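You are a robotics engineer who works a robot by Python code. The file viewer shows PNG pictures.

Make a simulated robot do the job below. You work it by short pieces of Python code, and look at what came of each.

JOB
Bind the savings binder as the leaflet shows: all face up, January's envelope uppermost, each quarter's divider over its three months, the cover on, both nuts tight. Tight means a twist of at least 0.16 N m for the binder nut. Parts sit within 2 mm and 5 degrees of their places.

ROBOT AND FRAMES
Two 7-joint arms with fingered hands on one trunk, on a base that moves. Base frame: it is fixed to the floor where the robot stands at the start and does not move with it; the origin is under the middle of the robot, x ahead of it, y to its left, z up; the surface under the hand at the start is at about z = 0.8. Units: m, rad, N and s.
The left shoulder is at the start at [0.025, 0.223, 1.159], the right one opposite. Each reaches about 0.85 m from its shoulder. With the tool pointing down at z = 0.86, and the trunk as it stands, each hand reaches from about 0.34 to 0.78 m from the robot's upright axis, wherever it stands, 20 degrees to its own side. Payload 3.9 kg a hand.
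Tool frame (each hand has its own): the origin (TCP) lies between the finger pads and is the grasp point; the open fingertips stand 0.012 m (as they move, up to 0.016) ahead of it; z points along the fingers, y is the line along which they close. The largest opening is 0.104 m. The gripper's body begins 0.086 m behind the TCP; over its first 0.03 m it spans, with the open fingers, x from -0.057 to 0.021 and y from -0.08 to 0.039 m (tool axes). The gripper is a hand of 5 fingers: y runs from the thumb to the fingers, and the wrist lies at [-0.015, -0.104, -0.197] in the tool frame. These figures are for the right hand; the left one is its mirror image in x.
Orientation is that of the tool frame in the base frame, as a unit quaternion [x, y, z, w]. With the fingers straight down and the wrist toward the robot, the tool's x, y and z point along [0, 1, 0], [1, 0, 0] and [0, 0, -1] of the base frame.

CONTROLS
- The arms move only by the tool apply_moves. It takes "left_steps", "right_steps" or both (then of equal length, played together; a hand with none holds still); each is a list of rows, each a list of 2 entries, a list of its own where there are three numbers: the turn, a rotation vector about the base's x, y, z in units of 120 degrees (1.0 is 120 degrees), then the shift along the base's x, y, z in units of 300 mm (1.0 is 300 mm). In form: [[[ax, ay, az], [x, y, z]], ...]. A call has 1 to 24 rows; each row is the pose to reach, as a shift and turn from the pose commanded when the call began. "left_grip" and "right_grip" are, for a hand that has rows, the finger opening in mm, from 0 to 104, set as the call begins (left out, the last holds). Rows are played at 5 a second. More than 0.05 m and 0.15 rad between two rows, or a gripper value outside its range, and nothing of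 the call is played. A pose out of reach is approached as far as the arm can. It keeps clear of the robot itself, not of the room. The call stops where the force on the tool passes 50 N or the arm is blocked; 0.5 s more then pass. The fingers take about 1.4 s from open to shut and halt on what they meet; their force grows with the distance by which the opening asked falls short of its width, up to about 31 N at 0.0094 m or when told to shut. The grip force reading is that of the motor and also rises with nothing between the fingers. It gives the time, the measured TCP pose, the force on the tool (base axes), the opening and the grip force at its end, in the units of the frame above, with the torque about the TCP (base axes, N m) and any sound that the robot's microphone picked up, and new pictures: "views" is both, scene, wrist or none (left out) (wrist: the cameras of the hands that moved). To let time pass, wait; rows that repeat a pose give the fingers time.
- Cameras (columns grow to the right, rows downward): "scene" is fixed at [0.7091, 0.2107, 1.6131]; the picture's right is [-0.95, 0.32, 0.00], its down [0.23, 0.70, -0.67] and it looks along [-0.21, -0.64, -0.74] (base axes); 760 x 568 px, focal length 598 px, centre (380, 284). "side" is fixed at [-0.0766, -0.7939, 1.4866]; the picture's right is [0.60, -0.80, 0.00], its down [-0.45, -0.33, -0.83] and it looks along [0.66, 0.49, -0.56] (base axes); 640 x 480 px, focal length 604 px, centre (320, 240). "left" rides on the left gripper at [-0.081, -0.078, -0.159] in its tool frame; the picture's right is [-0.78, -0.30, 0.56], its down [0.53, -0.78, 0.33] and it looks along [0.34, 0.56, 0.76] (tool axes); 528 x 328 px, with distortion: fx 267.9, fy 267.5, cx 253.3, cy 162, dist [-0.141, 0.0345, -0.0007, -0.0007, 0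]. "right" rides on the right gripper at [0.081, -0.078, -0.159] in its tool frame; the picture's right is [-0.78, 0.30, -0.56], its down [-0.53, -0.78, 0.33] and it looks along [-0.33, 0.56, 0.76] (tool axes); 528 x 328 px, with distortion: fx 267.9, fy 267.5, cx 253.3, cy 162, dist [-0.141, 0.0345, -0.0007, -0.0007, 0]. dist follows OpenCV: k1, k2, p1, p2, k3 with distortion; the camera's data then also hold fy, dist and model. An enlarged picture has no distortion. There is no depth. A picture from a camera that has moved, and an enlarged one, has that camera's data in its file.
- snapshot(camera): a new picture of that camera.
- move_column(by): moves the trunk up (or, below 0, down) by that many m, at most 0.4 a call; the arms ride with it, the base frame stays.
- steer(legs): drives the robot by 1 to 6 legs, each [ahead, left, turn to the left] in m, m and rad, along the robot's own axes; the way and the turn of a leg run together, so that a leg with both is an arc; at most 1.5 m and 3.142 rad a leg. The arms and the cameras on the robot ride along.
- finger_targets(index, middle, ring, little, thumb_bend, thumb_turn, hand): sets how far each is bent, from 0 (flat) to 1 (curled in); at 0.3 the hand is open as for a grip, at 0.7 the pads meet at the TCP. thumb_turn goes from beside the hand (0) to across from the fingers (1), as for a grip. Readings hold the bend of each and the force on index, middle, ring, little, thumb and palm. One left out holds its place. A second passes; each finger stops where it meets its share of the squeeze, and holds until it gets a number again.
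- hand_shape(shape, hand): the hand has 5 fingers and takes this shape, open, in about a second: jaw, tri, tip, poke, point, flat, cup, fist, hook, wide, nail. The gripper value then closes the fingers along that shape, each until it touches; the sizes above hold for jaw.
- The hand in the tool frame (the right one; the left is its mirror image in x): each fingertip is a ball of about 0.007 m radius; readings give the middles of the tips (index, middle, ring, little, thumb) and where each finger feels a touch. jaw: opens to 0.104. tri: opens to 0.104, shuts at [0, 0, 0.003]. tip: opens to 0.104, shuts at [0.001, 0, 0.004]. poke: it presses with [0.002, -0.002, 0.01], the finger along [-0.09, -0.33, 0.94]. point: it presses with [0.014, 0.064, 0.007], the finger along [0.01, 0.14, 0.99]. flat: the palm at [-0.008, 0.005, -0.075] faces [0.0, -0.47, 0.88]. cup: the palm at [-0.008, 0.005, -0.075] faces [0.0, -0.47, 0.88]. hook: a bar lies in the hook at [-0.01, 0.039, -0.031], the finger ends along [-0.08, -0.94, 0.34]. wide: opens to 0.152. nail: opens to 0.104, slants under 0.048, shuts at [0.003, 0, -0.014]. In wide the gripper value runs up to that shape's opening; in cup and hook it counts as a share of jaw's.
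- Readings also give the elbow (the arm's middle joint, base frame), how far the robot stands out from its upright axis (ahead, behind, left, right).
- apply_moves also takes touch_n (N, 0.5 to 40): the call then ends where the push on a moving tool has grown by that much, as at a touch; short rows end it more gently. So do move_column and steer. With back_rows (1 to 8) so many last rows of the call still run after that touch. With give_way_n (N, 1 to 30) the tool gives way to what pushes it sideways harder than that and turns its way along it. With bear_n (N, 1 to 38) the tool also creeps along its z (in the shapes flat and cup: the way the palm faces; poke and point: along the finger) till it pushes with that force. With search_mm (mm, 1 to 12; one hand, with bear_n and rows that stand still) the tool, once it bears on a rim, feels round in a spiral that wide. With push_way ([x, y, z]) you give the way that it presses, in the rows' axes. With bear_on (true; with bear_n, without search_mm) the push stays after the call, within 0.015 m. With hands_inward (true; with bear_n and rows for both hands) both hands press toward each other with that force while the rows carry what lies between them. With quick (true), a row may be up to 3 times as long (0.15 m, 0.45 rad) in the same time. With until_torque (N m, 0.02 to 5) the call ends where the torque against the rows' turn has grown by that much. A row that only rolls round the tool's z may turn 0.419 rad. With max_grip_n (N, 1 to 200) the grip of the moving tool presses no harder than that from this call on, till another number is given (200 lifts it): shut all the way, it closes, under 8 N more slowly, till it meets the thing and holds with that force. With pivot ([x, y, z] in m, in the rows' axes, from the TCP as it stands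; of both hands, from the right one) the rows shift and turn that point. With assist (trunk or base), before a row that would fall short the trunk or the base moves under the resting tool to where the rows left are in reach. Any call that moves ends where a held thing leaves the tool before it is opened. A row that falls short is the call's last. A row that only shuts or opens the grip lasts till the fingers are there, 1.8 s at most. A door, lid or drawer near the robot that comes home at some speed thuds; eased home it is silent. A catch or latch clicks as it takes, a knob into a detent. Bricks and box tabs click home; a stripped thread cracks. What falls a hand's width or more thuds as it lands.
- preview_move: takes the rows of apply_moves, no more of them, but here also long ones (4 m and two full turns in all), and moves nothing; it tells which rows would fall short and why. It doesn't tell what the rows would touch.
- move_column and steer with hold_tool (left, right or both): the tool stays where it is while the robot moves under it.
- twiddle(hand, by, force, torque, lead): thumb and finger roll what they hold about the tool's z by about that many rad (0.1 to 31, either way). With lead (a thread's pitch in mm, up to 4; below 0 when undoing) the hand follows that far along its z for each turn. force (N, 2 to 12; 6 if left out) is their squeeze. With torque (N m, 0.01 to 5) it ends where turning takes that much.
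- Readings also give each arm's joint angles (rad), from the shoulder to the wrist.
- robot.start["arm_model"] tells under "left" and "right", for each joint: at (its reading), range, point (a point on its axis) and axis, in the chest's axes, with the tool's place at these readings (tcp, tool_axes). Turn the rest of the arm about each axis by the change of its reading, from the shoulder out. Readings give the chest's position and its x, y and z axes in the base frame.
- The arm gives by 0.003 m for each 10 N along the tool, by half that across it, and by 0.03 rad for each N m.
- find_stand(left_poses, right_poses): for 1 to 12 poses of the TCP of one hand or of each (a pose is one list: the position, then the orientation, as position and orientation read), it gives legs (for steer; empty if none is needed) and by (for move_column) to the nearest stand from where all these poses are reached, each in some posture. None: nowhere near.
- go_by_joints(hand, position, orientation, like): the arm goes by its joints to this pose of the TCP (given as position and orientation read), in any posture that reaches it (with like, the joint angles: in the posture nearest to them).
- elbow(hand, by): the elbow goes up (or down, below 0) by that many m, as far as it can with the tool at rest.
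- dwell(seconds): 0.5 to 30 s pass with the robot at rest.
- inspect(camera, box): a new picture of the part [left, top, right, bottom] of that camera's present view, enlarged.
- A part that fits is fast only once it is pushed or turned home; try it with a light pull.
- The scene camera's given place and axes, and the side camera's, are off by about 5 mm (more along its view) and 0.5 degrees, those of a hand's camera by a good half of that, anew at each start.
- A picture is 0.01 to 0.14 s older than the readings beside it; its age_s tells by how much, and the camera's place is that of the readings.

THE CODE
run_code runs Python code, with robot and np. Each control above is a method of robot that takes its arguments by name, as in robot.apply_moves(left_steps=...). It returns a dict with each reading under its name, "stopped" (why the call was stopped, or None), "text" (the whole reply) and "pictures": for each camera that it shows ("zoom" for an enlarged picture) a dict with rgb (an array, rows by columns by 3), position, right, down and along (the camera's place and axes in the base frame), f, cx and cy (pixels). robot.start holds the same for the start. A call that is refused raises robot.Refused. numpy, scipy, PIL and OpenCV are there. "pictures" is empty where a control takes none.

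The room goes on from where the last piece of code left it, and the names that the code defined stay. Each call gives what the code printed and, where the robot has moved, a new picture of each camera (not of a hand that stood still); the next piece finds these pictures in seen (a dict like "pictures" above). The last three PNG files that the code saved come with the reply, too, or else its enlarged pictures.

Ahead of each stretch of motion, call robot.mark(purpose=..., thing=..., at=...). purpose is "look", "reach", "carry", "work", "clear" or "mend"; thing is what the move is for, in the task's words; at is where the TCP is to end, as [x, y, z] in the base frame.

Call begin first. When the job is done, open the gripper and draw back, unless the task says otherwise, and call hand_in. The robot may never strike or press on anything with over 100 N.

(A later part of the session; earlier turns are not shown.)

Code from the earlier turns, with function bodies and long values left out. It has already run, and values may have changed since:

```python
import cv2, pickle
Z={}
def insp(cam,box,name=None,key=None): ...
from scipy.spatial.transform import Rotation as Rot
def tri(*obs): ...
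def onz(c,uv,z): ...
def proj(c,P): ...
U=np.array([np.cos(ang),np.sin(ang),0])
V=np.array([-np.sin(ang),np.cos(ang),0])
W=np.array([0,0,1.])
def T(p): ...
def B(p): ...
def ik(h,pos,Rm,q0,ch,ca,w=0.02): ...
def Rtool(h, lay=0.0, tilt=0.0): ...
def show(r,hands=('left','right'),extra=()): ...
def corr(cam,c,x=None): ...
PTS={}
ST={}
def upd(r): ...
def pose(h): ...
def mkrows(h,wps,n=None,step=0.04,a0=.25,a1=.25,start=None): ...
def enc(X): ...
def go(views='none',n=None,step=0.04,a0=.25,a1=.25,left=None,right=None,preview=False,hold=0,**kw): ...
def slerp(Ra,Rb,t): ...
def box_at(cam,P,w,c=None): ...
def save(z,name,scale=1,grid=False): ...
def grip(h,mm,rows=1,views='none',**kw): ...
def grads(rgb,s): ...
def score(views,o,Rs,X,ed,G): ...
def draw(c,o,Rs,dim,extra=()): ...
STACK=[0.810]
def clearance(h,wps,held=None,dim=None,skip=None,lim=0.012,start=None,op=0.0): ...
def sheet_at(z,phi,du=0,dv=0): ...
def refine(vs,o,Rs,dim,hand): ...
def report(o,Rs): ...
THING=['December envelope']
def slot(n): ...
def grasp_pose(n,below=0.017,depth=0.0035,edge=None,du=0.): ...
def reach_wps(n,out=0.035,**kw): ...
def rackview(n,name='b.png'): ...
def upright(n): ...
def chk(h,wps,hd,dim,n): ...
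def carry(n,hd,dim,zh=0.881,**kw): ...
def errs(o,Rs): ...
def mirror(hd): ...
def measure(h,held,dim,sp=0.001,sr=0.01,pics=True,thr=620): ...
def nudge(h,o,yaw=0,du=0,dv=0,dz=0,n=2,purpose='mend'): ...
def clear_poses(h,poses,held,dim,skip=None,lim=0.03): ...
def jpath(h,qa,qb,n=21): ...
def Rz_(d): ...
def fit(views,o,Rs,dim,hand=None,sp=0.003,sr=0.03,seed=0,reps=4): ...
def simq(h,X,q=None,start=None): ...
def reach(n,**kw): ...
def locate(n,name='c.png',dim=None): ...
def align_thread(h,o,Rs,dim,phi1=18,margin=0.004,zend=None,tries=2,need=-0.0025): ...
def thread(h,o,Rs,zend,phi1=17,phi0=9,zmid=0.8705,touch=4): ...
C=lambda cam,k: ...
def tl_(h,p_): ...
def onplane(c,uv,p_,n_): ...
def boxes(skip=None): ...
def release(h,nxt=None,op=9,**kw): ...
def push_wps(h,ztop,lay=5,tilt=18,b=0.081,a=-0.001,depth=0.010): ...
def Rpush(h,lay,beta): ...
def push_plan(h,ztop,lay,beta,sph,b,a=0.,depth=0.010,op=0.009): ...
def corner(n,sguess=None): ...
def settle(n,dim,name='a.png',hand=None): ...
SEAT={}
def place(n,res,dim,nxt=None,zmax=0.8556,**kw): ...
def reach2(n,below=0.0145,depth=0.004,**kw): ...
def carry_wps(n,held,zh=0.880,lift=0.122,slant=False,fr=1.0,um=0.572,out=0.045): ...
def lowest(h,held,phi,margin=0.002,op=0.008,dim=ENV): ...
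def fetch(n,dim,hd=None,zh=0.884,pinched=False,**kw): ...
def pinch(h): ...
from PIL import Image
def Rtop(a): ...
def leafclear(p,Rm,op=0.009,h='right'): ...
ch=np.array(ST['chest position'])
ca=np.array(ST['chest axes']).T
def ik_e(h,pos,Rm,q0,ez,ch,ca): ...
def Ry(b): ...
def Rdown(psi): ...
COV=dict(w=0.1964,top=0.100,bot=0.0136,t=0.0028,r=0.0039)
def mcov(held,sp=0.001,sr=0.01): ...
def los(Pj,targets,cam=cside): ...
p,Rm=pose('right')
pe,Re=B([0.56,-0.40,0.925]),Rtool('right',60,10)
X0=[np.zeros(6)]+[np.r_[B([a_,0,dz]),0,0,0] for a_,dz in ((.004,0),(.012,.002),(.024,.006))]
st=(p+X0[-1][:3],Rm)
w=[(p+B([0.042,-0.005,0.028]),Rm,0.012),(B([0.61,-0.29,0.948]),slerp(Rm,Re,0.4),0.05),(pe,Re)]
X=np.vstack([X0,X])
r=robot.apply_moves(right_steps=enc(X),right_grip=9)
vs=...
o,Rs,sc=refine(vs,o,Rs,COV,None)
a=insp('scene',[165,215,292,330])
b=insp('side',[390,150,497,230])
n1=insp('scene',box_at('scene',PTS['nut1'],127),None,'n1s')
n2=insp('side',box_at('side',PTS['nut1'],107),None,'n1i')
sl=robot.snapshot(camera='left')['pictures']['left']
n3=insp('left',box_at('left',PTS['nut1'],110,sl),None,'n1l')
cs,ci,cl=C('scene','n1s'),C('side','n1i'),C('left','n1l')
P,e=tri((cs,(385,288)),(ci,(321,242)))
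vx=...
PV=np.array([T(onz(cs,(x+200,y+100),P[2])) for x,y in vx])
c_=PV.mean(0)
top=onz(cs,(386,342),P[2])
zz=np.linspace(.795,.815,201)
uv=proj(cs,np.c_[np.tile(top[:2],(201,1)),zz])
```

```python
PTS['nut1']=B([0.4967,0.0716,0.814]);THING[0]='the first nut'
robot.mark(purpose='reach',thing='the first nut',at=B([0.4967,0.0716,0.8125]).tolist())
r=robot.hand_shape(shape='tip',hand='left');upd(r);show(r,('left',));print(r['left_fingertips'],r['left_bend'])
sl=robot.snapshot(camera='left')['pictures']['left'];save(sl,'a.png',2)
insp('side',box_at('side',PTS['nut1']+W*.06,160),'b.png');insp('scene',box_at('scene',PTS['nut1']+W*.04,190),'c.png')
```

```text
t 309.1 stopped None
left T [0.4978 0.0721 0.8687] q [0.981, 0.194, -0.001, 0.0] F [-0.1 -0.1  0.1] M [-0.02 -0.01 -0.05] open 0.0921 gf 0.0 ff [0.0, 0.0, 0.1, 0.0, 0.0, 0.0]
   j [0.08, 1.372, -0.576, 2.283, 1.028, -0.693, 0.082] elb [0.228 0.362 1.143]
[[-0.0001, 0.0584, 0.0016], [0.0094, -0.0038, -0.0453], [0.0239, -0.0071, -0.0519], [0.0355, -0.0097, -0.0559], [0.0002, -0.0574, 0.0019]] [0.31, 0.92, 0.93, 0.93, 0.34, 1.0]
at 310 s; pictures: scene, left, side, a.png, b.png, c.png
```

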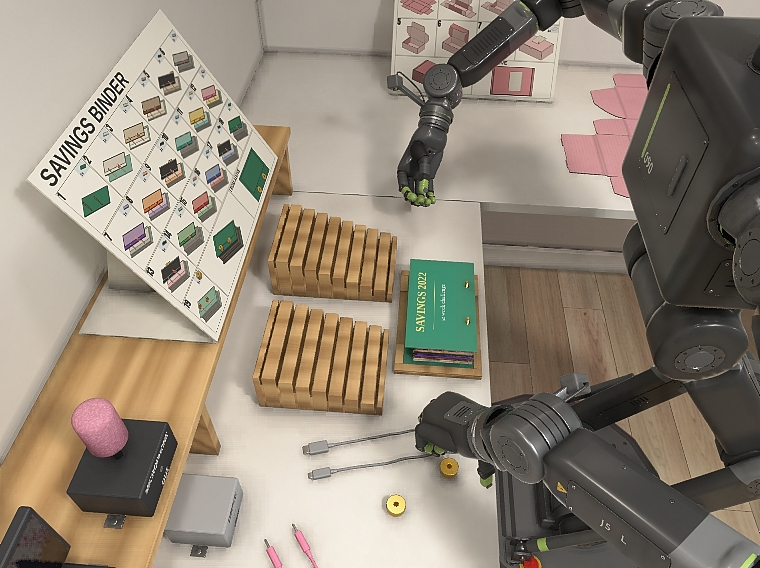

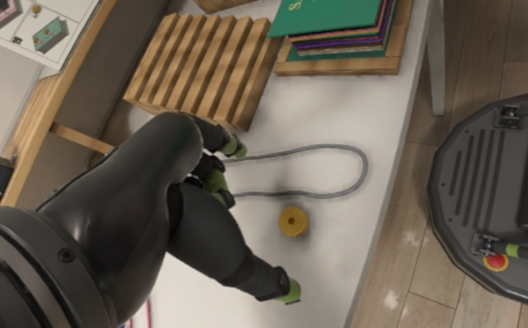

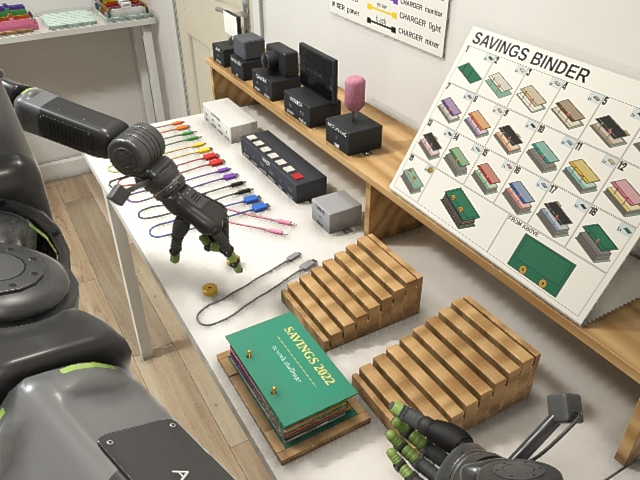

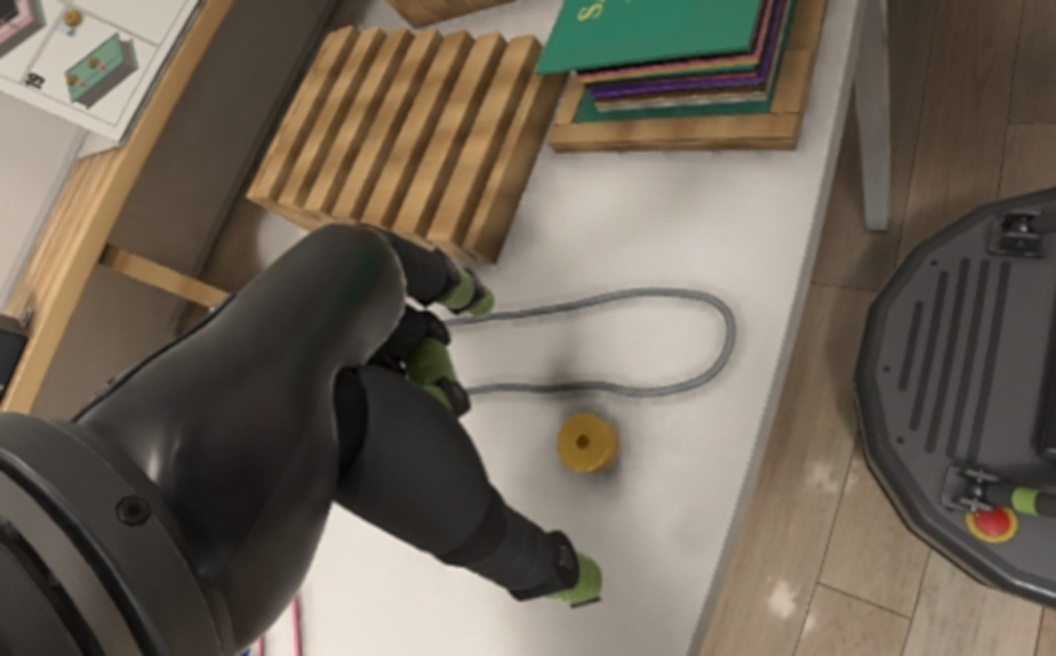

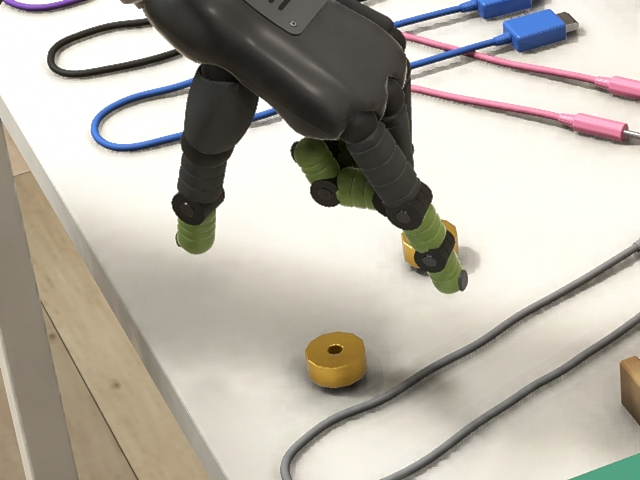

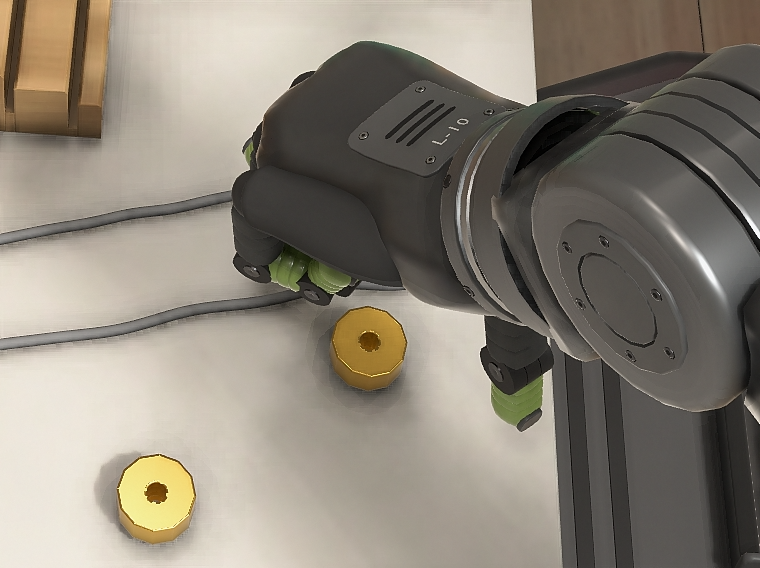

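```python
RN=Rdown(44.5);pn=B([0.4967,0.0716,0.8128])-RN@np.array([-0.0005,0,0])
robot.mark(purpose='reach',thing='the first nut',at=pn.tolist())
r=go(left=[(pn,RN)],n=7,a0=.3,a1=.5,left_grip=36);show(r,('left',));print(r['left_fingertips'])
def tipsT(h):
    p,Rm=pose(h);return T(np.array([p+Rm@np.array(t_) for t_ in ST[h+'_fingertips']]))
tt=tipsT('left');print(tt[[0,4]].round(4),(tt[0]+tt[4])/2)
def nutviews(P,name='a.png',w=1.0):
    a=insp('scene',box_at('scene',P,127*w));b=insp('side',box_at('side',P,107*w))
    sl=robot.snapshot(camera='left')['pictures']['left'];c=insp('left',box_at('left',P,110*w,sl))
    Image.fromarray(np.hstack([a['rgb'][84:484,180:580],b['rgb'][40:440,120:520],np.pad(c['rgb'][:,64:464],((0,72),(0,0),(0,0)))])).save(name)
    return corr('scene',a),corr('side',b),corr('left',c)
nv=nutviews(PTS['nut1'])
```

```text
t 313.0 stopped None
left T [0.4972 0.0721 0.8129] q [0.98, 0.197, -0.001, 0.0] F [ 0.4 -0.3  1.6] M [-0.03 -0.    0.02] open 0.0372 gf 0.1 ff [0.9, 0.0, 0.1, 0.0, 0.1, 0.0]
   j [0.03, 1.257, -0.639, 2.168, 0.916, -0.639, 0.038] elb [0.223 0.349 1.107]
[[-0.0002, 0.025, 0.0035], [0.0086, -0.0052, -0.0474], [0.0248, -0.0076, -0.0553], [0.0358, -0.0077, -0.062], [-0.0004, -0.0256, 0.0022]]
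[[0.5148 0.0545 0.8094]
 [0.4786 0.0898 0.8107]] [0.4967 0.0721 0.8101]
at 313 s; pictures: scene, left, side, a.png
```

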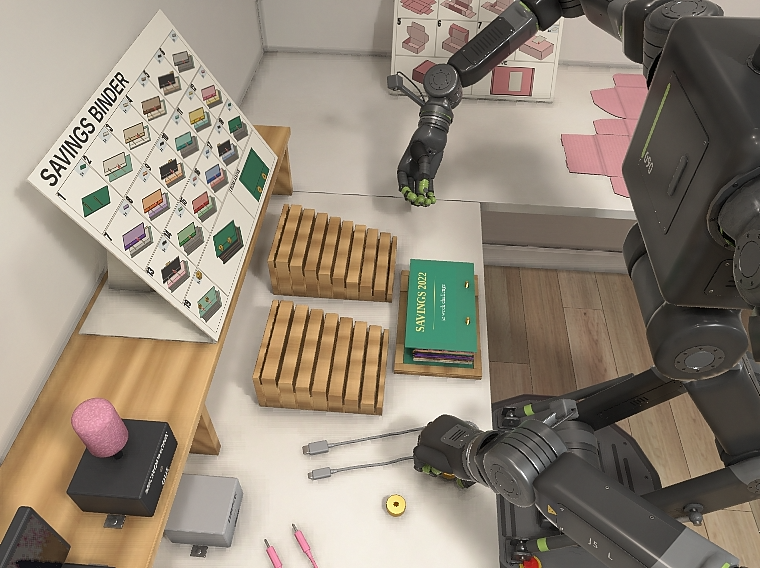

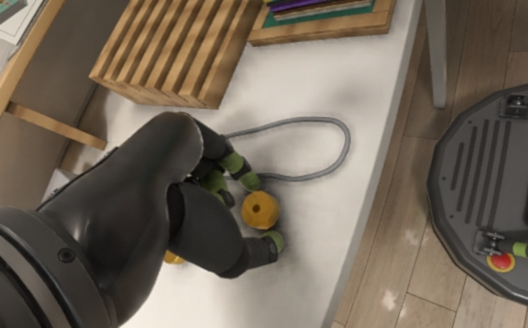

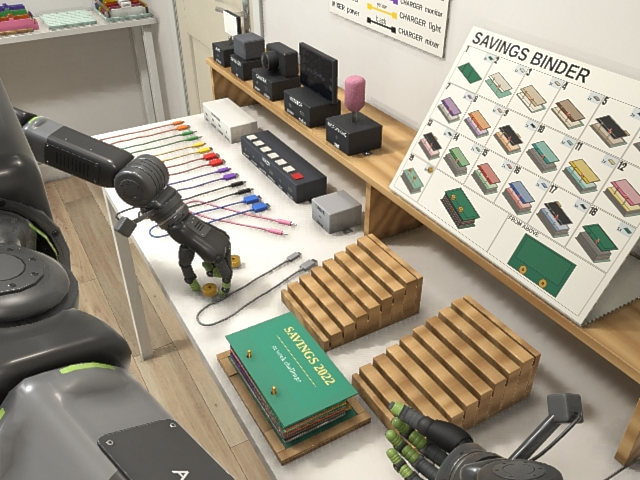

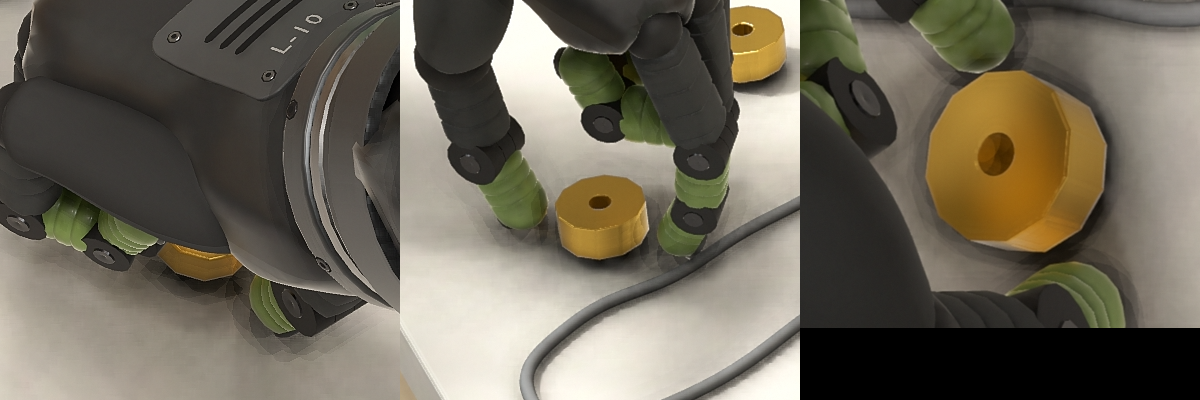

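```python
p,Rm=pose('left');RP=Rdown(50)
hp=np.r_[PTS['postR'][:2],0.886]
wN=[(p+B([0,-0.004,0.05]),Rm,0.02),(B([0.488,-0.06,0.905]),slerp(Rm,RP,0.5),0.05),(hp+B([0.002,0.02,0.014]),RP,0.015),(hp,RP)]
X=mkrows('left',wN,None,0.04,.25,.3);print(len(X));Q=simq('left',X);print(Q.round(2)[::2])
_,_,_,Pj=ik('left',hp,RP,Q[-1,:7],ch,ca);print(T(Pj).round(3))
print(robot.preview_move(left_steps=enc(X))['text'])
print([ (T(p+x[:3]).round(3)).tolist() for x in X])
print({k:v for k,v in ST.items() if 'stand' in k or 'out' in k})
```

```text
12
sim J6 max -0.67 err 0.0000 elbow zmin 0.940 end [ 0.51  0.26 -1.11  2.21  0.34 -1.54  0.46]
[[ 0.05  1.26 -0.63  2.19  0.93 -0.67  0.05  0.    1.11]
 [ 0.13  1.26 -0.59  2.32  0.94 -0.82  0.14  0.    1.11]
 [ 0.3   0.99 -0.69  2.42  0.79 -1.16  0.27  0.    1.04]
 [ 0.43  0.68 -0.84  2.42  0.62 -1.41  0.37  0.    0.98]
 [ 0.5   0.41 -1.    2.33  0.46 -1.54  0.43  0.    0.95]
 [ 0.51  0.27 -1.09  2.23  0.36 -1.55  0.46  0.    0.94]]
[[ 0.203 -0.025  1.218]
 [ 0.203  0.044  1.218]
 [ 0.248  0.069  1.135]
 [ 0.363  0.11   0.939]
 [ 0.388  0.022  0.976]
 [ 0.414 -0.151  1.083]
 [ 0.435 -0.177  1.039]]
every row is in reach
left fingertips at the last pose, as now bent (base frame): [[0.348, -0.427, 0.881], [0.347, -0.397, 0.932], [0.362, -0.389, 0.94], [0.372, -0.385, 0.947], [0.332, -0.379, 0.882]]
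[[0.497, 0.071, 0.823], [0.497, 0.069, 0.846], [0.496, 0.046, 0.87], [0.493, 0.009, 0.882], [0.49, -0.029, 0.894], [0.487, -0.068, 0.902], [0.483, -0.108, 0.904], [0.479, -0.147, 0.902], [0.475, -0.186, 0.901], [0.472, -0.216, 0.899], [0.471, -0.234, 0.891], [0.47, -0.241, 0.886]]
{'stands out': [0.424, 0.347, 0.607, 0.602], "left joints allow a turn about the tool's z of": [4.014, -2.269], "right joints allow a turn about the tool's z of": [1.92, -0.349]}
at 313 s; pictures: scene, side
```

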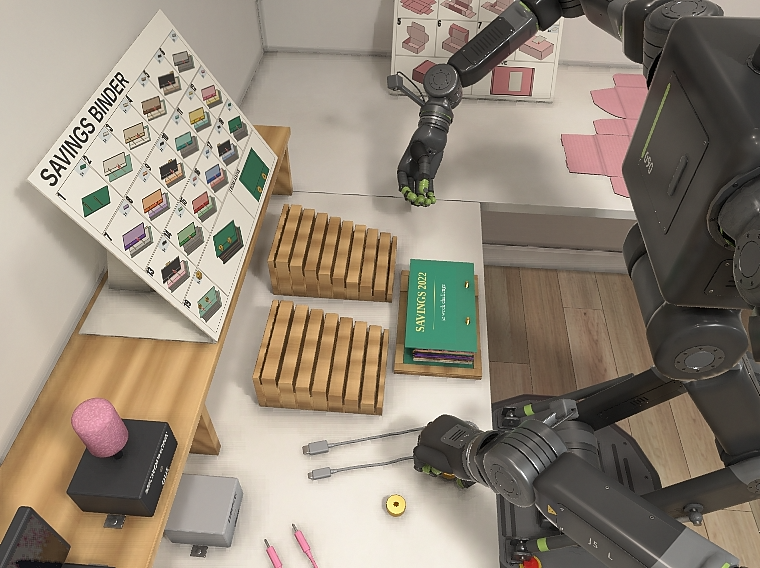

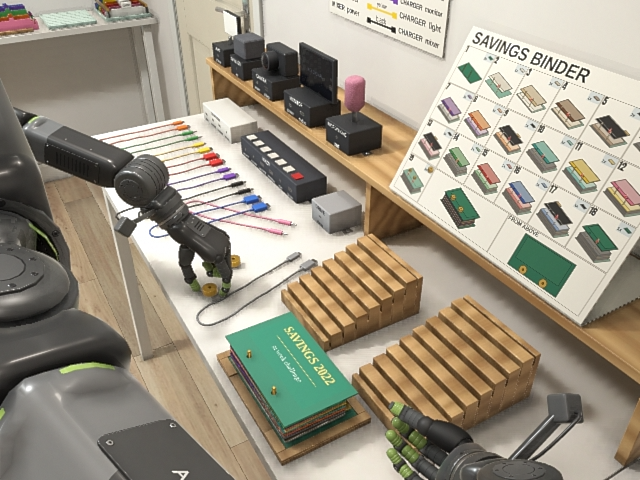

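```python
r=grip('left',0,max_grip_n=10);show(r,('left',));print(r['left_fingertips'],r.get('left_touch'))
ff=r['left_finger forces']
if ff[0]>4 and ff[4]>4 and r['left_opening']>0.02:
    p,Rm=pose('left')
    robot.mark(purpose='carry',thing='the first nut',at=hp.tolist())
    r=go(left=wN,n=14,a0=.3,a1=.35);show(r,('left',));print(r['left_fingertips'],r.get('left_touch'))
    nv=nutviews(np.r_[PTS['postR'][:2],0.875])
```

```text
t 314.6 stopped None
left T [0.4972 0.0725 0.8128] q [0.98, 0.197, 0.0, 0.0] F [ 0.  -0.9  0.9] M [-0.01 -0.01 -0.03] open 0.0237 gf 10.4 ff [9.9, 0.1, 0.1, 0.0, 8.7, 0.0]
   j [0.03, 1.257, -0.639, 2.168, 0.916, -0.639, 0.038] elb [0.223 0.349 1.107]
[[0.0003, 0.0174, 0.0037], [0.0093, -0.0047, -0.052], [0.0254, -0.0066, -0.0607], [0.0359, -0.0071, -0.0666], [0.0004, -0.0196, 0.0026]] [[-0.0003, 0.014, 0.0051], None, None, None, [-0.0017, -0.0134, 0.0027]]
t 318.7 stopped None
left T [ 0.4694 -0.2422  0.8848] q [0.989, 0.15, 0.004, 0.002] F [-0.6 -0.4 -0.4] M [ 0.01  0.01 -0.02] open 0.0234 gf 10.0 ff [8.4, 0.1, 0.0, 0.0, 8.4, 0.0]
   j [0.485, 0.262, -1.096, 2.227, 0.325, -1.548, 0.447] elb [0.356 0.108 0.939]
[[0.0003, 0.0174, 0.0037], [0.0087, -0.0017, -0.0594], [0.0247, -0.0038, -0.0661], [0.0369, -0.0053, -0.0715], [0.0007, -0.0181, 0.0014]] [[0.0011, 0.0133, 0.0044], None, None, None, [-0.0012, -0.0133, 0.0019]]
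at 319 s; pictures: scene, left, side, a.png
```

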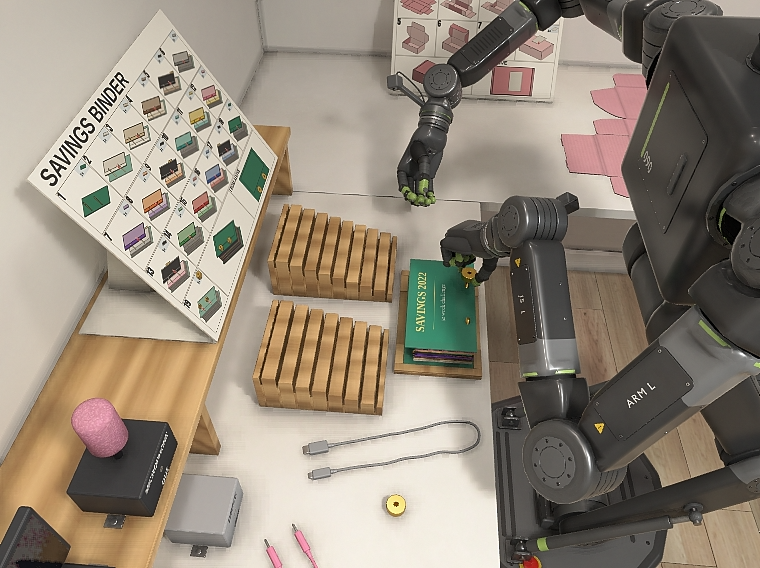

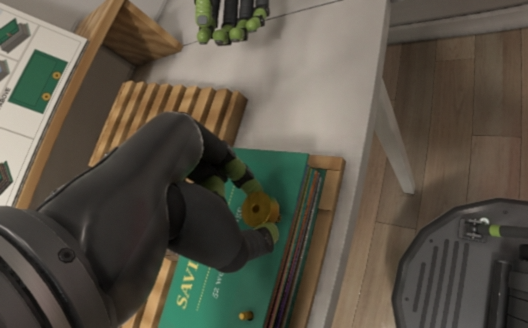

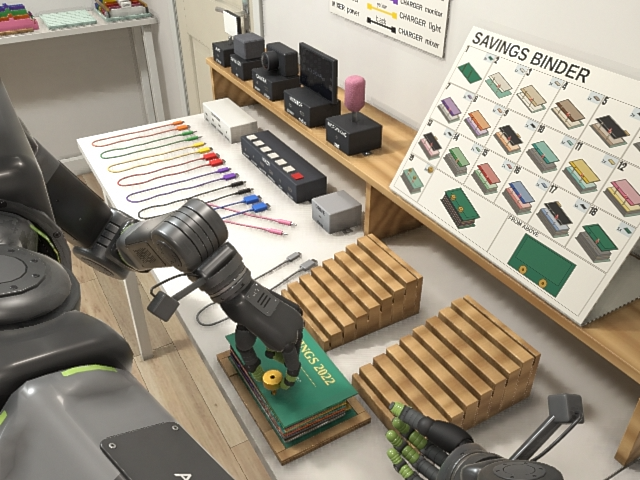

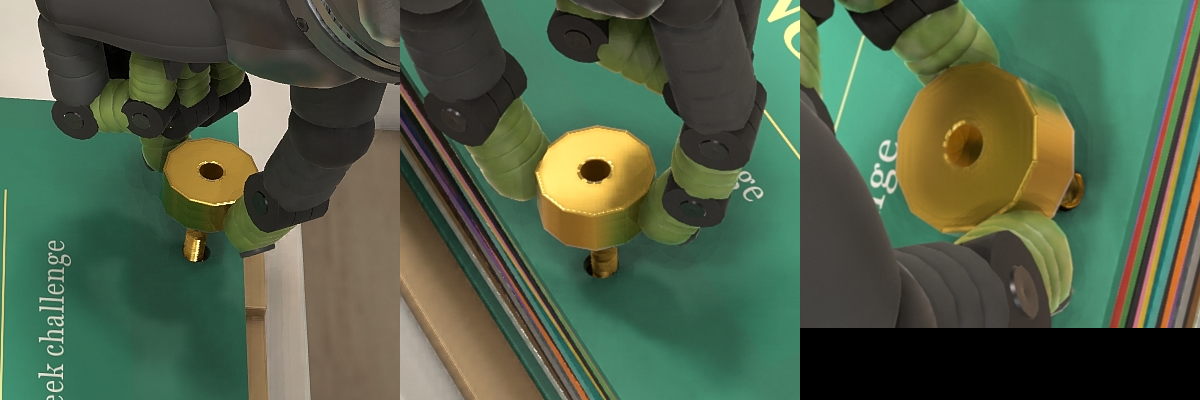

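```python
def nut_edges(R_=0.0135,H=0.0111,rh=0.0032):
    E=[];th=np.arange(13)*np.pi/6;Vx=np.c_[R_*np.cos(th),R_*np.sin(th),th*0]
    for i in range(12):
        a,b=Vx[i],Vx[i+1];t_=(b-a)/np.linalg.norm(b-a);n=(a+b)/np.linalg.norm(a+b)
        for s in np.linspace(.12,.88,5):
            E.append((a+(b-a)*s,t_,(0,0,1),n,1.));E.append((a+(b-a)*s-[0,0,H],t_,(0,0,-1),n,1.))
    for t in np.linspace(0,2*np.pi,24,endpoint=False): E.append(((rh*np.cos(t),rh*np.sin(t),0),(-np.sin(t),np.cos(t),0),(0,0,1),(0,0,1),1.2))
    return tuple(np.array([e[i] for e in E],float) for i in range(5))
NE=nut_edges()
def nutfit(vs,o,sp=0.0015,sr=0.1,name='b.png',Rs0=None,seed=0):
    rng=np.random.default_rng(seed);GG={s:[grads(c['rgb'],s) for c in vs] for s in (4.,2.5,1.5,1.)};best=None
    for yaw in (0,7.5,15,22.5):
        Rs=(np.c_[U,V,W] if Rs0 is None else Rs0)@Rot.from_rotvec([0,0,np.deg2rad(yaw)]).as_matrix()
        mu=np.zeros(6);Cc=np.diag(np.r_[[sp]*3,sr,sr,0.1]**2)
        for s,its,N in ((4.,5,400),(2.5,5,300),(1.5,6,200),(1.,7,160)):
            for it in range(its):
                X=rng.multivariate_normal(mu,Cc,N);sc=score(vs,o,Rs,X,NE,GG[s]);el=X[np.argsort(-sc)[:N//8]]
                Cc=0.35*Cc+0.65*((el-mu).T@(el-mu)/len(el));mu=el.mean(0)
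        o1,R1=o+mu[:3],Rot.from_rotvec(mu[3:]).as_matrix()@Rs;sc=score(vs,o1,R1,np.zeros((1,6)),NE,GG[1.])[0]
        if best is None or sc>best[0]:best=(sc,o1,R1)
    sc,o1,R1=best;ims=[]
    for c in vs:
        im=np.ascontiguousarray(c['rgb'].copy());P,Tn,N1,N2,Wt=NE;vd=(c['position']-o1)@R1-P;vis=((N1*vd).sum(1)>0)|((N2*vd).sum(1)>0)
        u0=proj(c,o1-R1[:,2]*0.005)[0].astype(int);im=np.pad(im,((130,130),(130,130),(0,0)))[u0[1]:u0[1]+260,u0[0]:u0[0]+260];im=cv2.resize(im,None,fx=2,fy=2,interpolation=cv2.INTER_CUBIC)
        for uv in (proj(c,P[vis]@R1.T+o1)-u0+130)*2+0.5: cv2.circle(im,(int(uv[0]*8),int(uv[1]*8)),9,(255,0,0),-1,cv2.LINE_AA,3)
        ims.append(im)
    Image.fromarray(np.hstack(ims)).save(name)
    ax=T(R1[:,2]);yw=np.rad2deg(np.arctan2(T(R1[:,0])[1],T(R1[:,0])[0]))%30
    print('score %.0f top'%sc,T(o1).round(4),'axis tilt deg (u,v)',np.rad2deg(ax[:2]).round(1),'yaw%%30 %.1f'%yw,'bottom',T(o1-R1[:,2]*0.014).round(4))
    return o1,R1
P0,e=tri((nv[0],(210+180,170+84)),(nv[1],(595-400+120,171+40)));print(T(P0),e)
on,Rn=nutfit(nv[:2],P0,0.0007,0.12)
p,Rm=pose('left');print('in tool',Rm.T@(on-p),Rm.T@Rn[:,2])
```

```text
[ 0.4683 -0.243   0.8873] [0.0004, 0.0004]
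score 431 top [ 0.4682 -0.2427  0.8873] axis tilt deg (u,v) [-0.3 -0.3] yaw%30 0.4 bottom [ 0.4683 -0.2426  0.8733]
in tool [-0.0012 -0.0004 -0.0025] [ 0.0003  0.0053 -1.    ]
at 319 s; pictures: b.png
```

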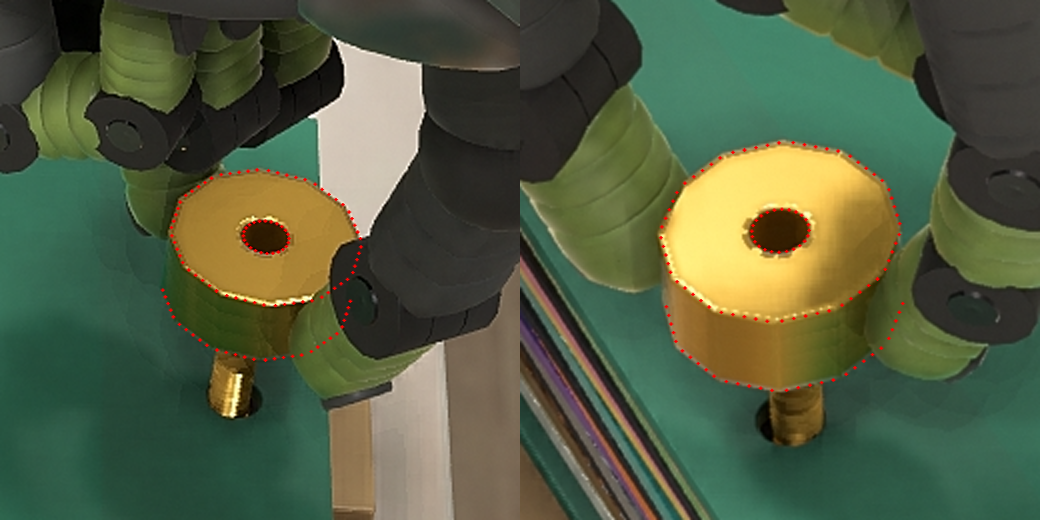

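```python
tgt=B([0.4696,-0.2412,0]);d=tgt-(on-Rn[:,2]*0.014);d[2]=0;print(T(d))
rows=[np.r_[d*f+W*dz,0,0,0] for f,dz in ((0.7,-.002),(1,-.005),(1,-.007),(1,-.0085),(1,-.010),(1,-.0113),(1,-.0125),(1,-.0137))]
robot.mark(purpose='carry',thing='the first nut',at=(p+rows[-3][:3]).tolist())
r=robot.apply_moves(left_steps=enc(np.array(rows)),touch_n=2.5);upd(r);show(r,('left',));print(r['left_fingertips'],r.get('left_touch'));print([l for l in r['text'].split('\n') if 'sound' in l or 'hear' in l])
nv=nutviews(np.r_[PTS['postR'][:2],0.87]);p,Rm=pose('left')
on,Rn=nutfit(nv[:2],p+Rm@np.array([-0.0008,-0.0003,-0.002]),0.0015,0.06)
```

```text
[0.0013 0.0014 0.    ]
t 321.1 stopped stopped in row 8 (left hand): the force on the tool changed by as much as was asked; the commanded pose now lies on the row's line, as far along as the tool got
left T [ 0.471  -0.2388  0.8731] q [0.989, 0.15, 0.004, 0.002] F [-0.1 -0.9  0.6] M [-0.04 -0.02  0.01] open 0.0238 gf 10.3 ff [8.9, 0.0, 0.0, 0.1, 8.6, 0.0]
   j [0.466, 0.279, -1.103, 2.204, 0.311, -1.504, 0.436] elb [0.35  0.115 0.935]
[[0.0003, 0.0174, 0.0037], [0.0087, -0.0017, -0.0594], [0.0247, -0.0038, -0.0661], [0.0369, -0.0053, -0.0715], [0.0001, -0.0177, 0.0023]] [[0.0006, 0.0136, 0.0043], None, None, None, [-0.0023, -0.0121, 0.0029]]
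[]
score 464 top [ 0.4693 -0.2414  0.8746] axis tilt deg (u,v) [-0.1  0.5] yaw%30 3.6 bottom [ 0.4693 -0.2415  0.8606]
at 321 s; pictures: scene, left, side, a.png, b.png
```

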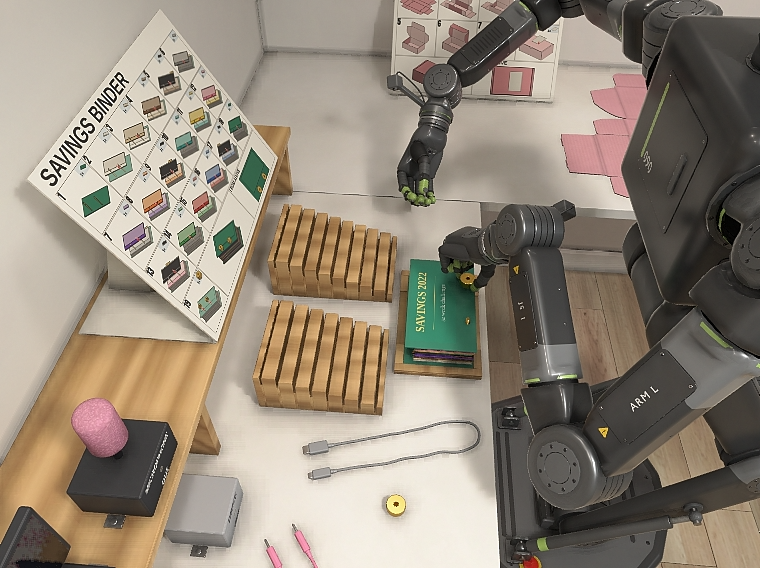

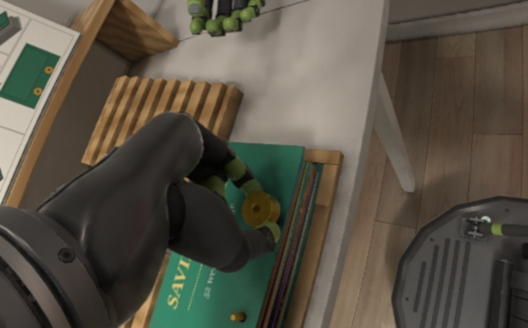

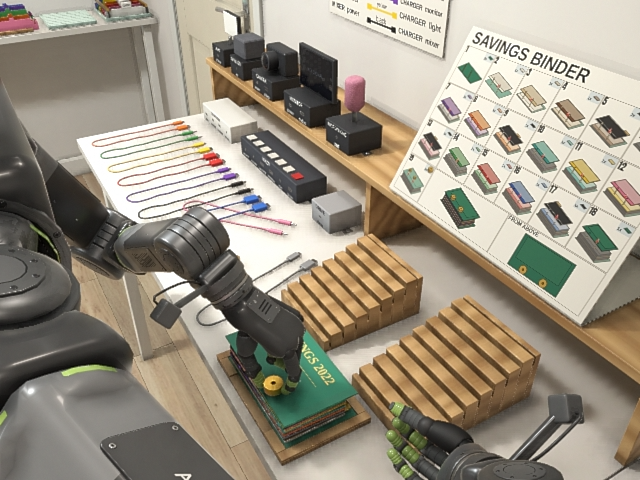

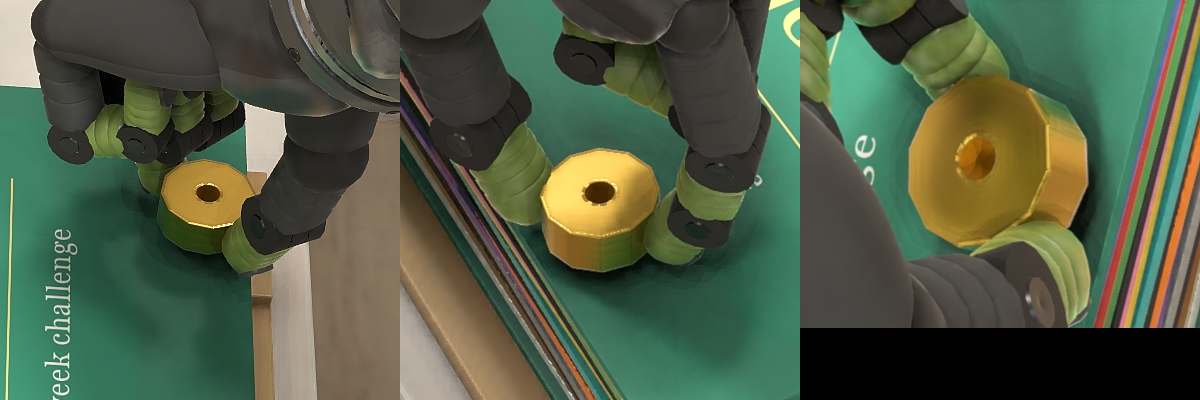

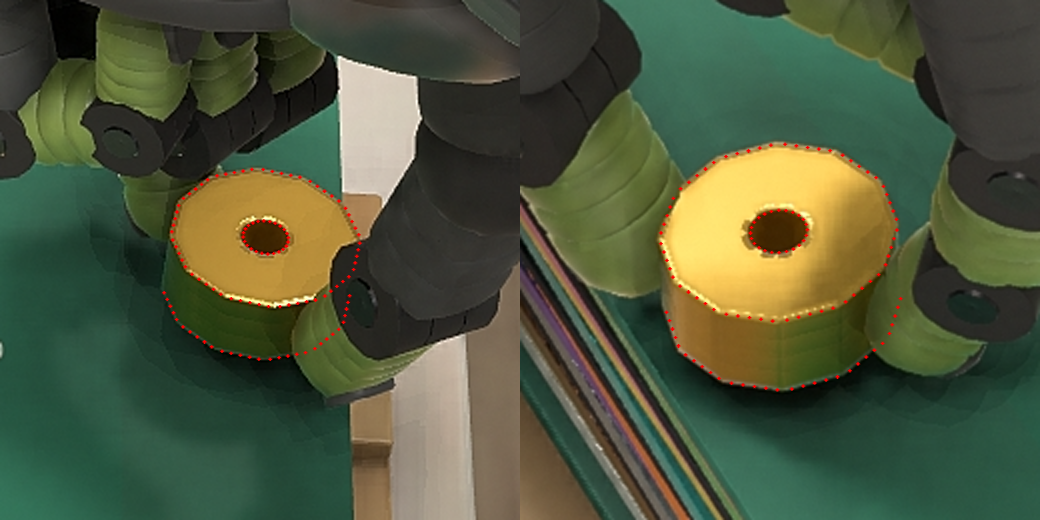

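```python
z0=on[2];p0_=pose('left')[0]
robot.mark(purpose='work',thing='the first nut',at=(p0_-W*0.005).tolist())
r=robot.twiddle(hand='left',by=6.28,lead=1.0,force=6);upd(r);show(r,('left',));print(r['left_fingertips'])
print([l for l in r['text'].split('\n') if not l.startswith(('left_','right_','chest'))])
nv=nutviews(np.r_[PTS['postR'][:2],0.87])
on,Rn=nutfit(nv[:2],on-W*0.001,0.0015,0.04);print('sank',(z0-on[2])*1000,'hand',(p0_-pose('left')[0])[2]*1000)
```

```text
t 343.6 stopped None
left T [ 0.4698 -0.2394  0.8711] q [0.989, 0.15, 0.004, 0.002] F [-0.3  0.9  0.8] M [0.01 0.02 0.01] open 0.0306 gf 0.0 ff [0.0, 0.1, 0.0, 0.1, 0.0, 0.0]
   j [0.464, 0.279, -1.105, 2.203, 0.309, -1.503, 0.436] elb [0.355 0.115 0.935]
[[-0.0004, 0.0228, 0.0038], [0.0078, -0.0027, -0.0505], [0.0247, -0.0045, -0.0596], [0.0371, -0.0077, -0.0665], [0.001, -0.0235, 0.0014]]
['time_s: 343.6', 'trunk travel left (down, up): [-0.333, 0.058]', 'robot x, y, heading: [0.1045, -0.2373, -0.398]', 'stands out: [0.425, 0.347, 0.368, 0.604]', 'fingers rolled: 6.248', 'strokes: 11']
score 501 top [ 0.4695 -0.2412  0.8731] axis tilt deg (u,v) [ 0.2 -0.1] yaw%30 26.1 bottom [ 0.4695 -0.2412  0.8591]
sank 1.4203323109238664 hand 2.0000000000000018
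at 344 s; pictures: scene, left, side, a.png, b.png
```

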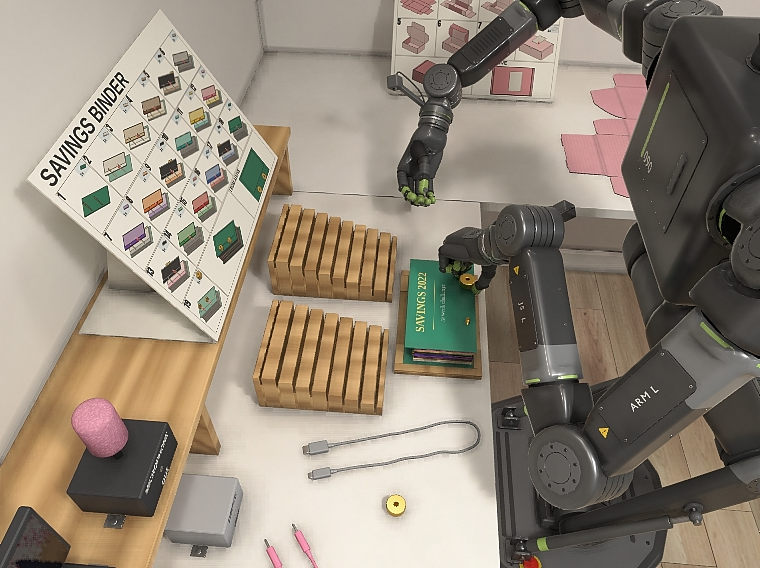

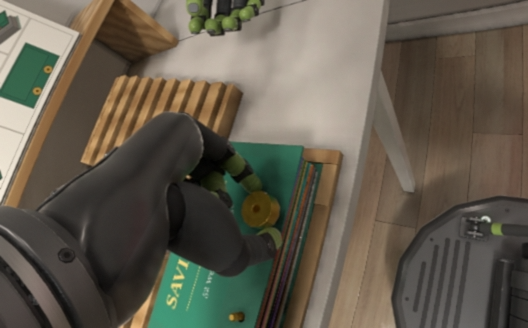

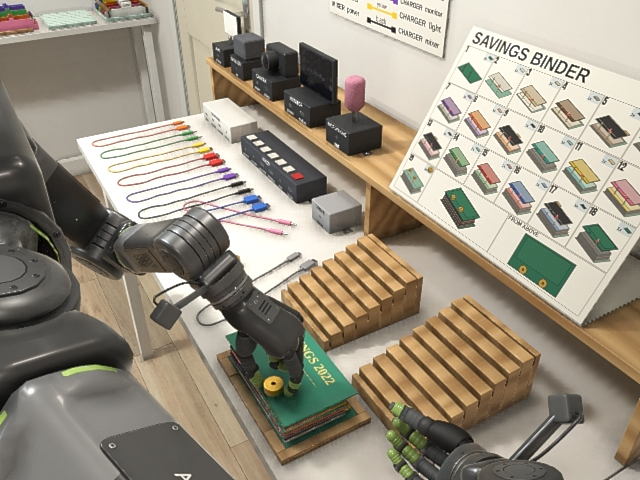

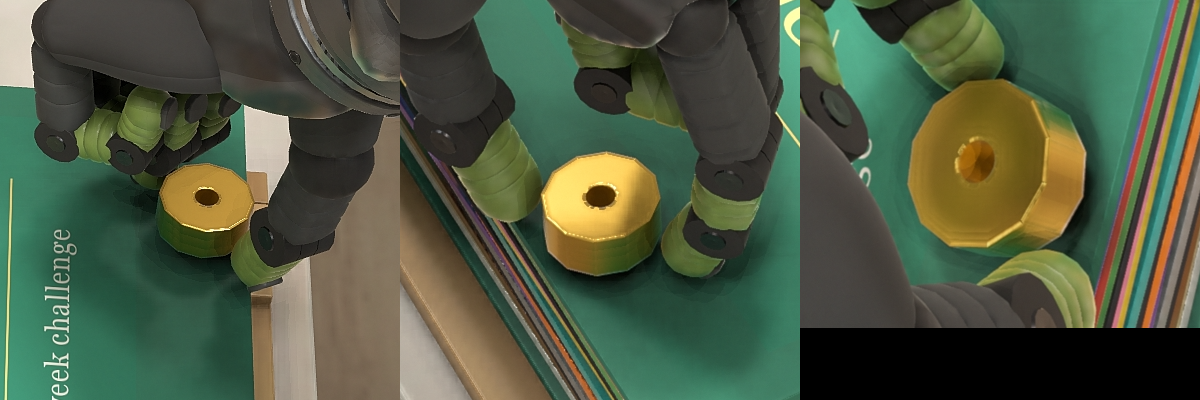

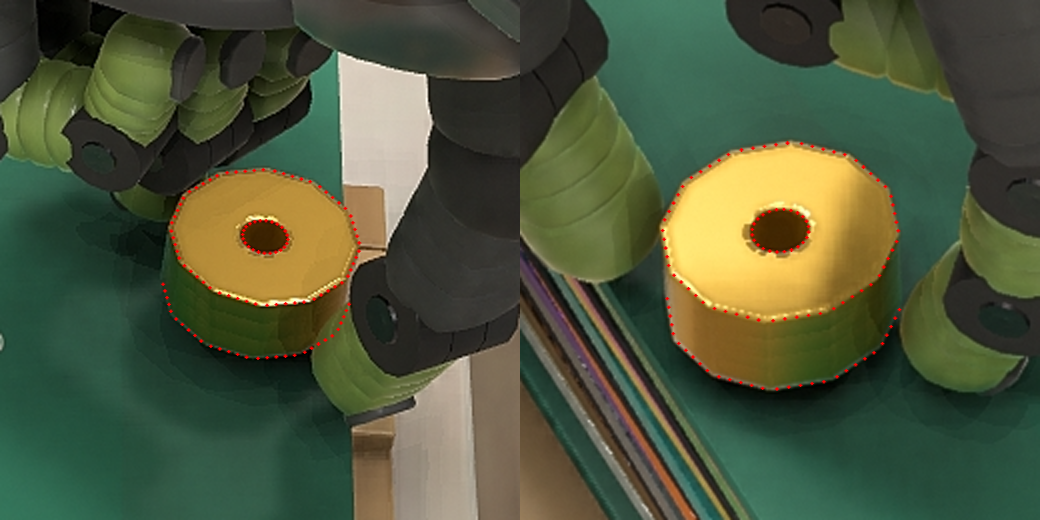

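```python
z0=on[2];p0_=pose('left')[0]
robot.mark(purpose='work',thing='the first nut',at=(p0_-W*0.0035).tolist())
r=robot.twiddle(hand='left',by=22,lead=1.25,force=8,torque=0.22);upd(r);show(r,('left',));print(r['left_fingertips'])
print([l for l in r['text'].split('\n') if not l.startswith(('left_','right_','chest'))])
nv=nutviews(np.r_[PTS['postR'][:2],0.866])
on,Rn=nutfit(nv[:2],on-W*0.003,0.0015,0.04);print('sank',(z0-on[2])*1000,'hand',(p0_-pose('left')[0])[2]*1000)
```

```text
t 405.1 stopped None
left T [ 0.4706 -0.2398  0.8715] q [0.989, 0.151, 0.003, 0.0] F [-0.9  0.7  0.4] M [0.01 0.04 0.02] open 0.0254 gf 0.1 ff [0.1, 0.0, 0.0, 0.0, 0.1, 0.0]
   j [0.464, 0.279, -1.103, 2.201, 0.309, -1.503, 0.438] elb [0.352 0.115 0.934]
[[-0.0093, 0.0199, 0.0044], [0.0078, -0.0027, -0.0505], [0.0249, -0.0053, -0.0595], [0.037, -0.007, -0.0644], [0.0078, -0.0201, 0.0023]]
['time_s: 405.1', 'trunk travel left (down, up): [-0.333, 0.058]', 'robot x, y, heading: [0.1046, -0.2374, -0.398]', 'stands out: [0.424, 0.347, 0.368, 0.604]', 'fingers rolled: 18.151', 'strokes: 30']
score 437 top [ 0.47   -0.2414  0.8706] axis tilt deg (u,v) [ 0.3 -0.2] yaw%30 17.0 bottom [ 0.4699 -0.2413  0.8566]
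sank 2.534480301869313 hand -0.40000000000006697
at 405 s; pictures: scene, left, side, a.png, b.png
```

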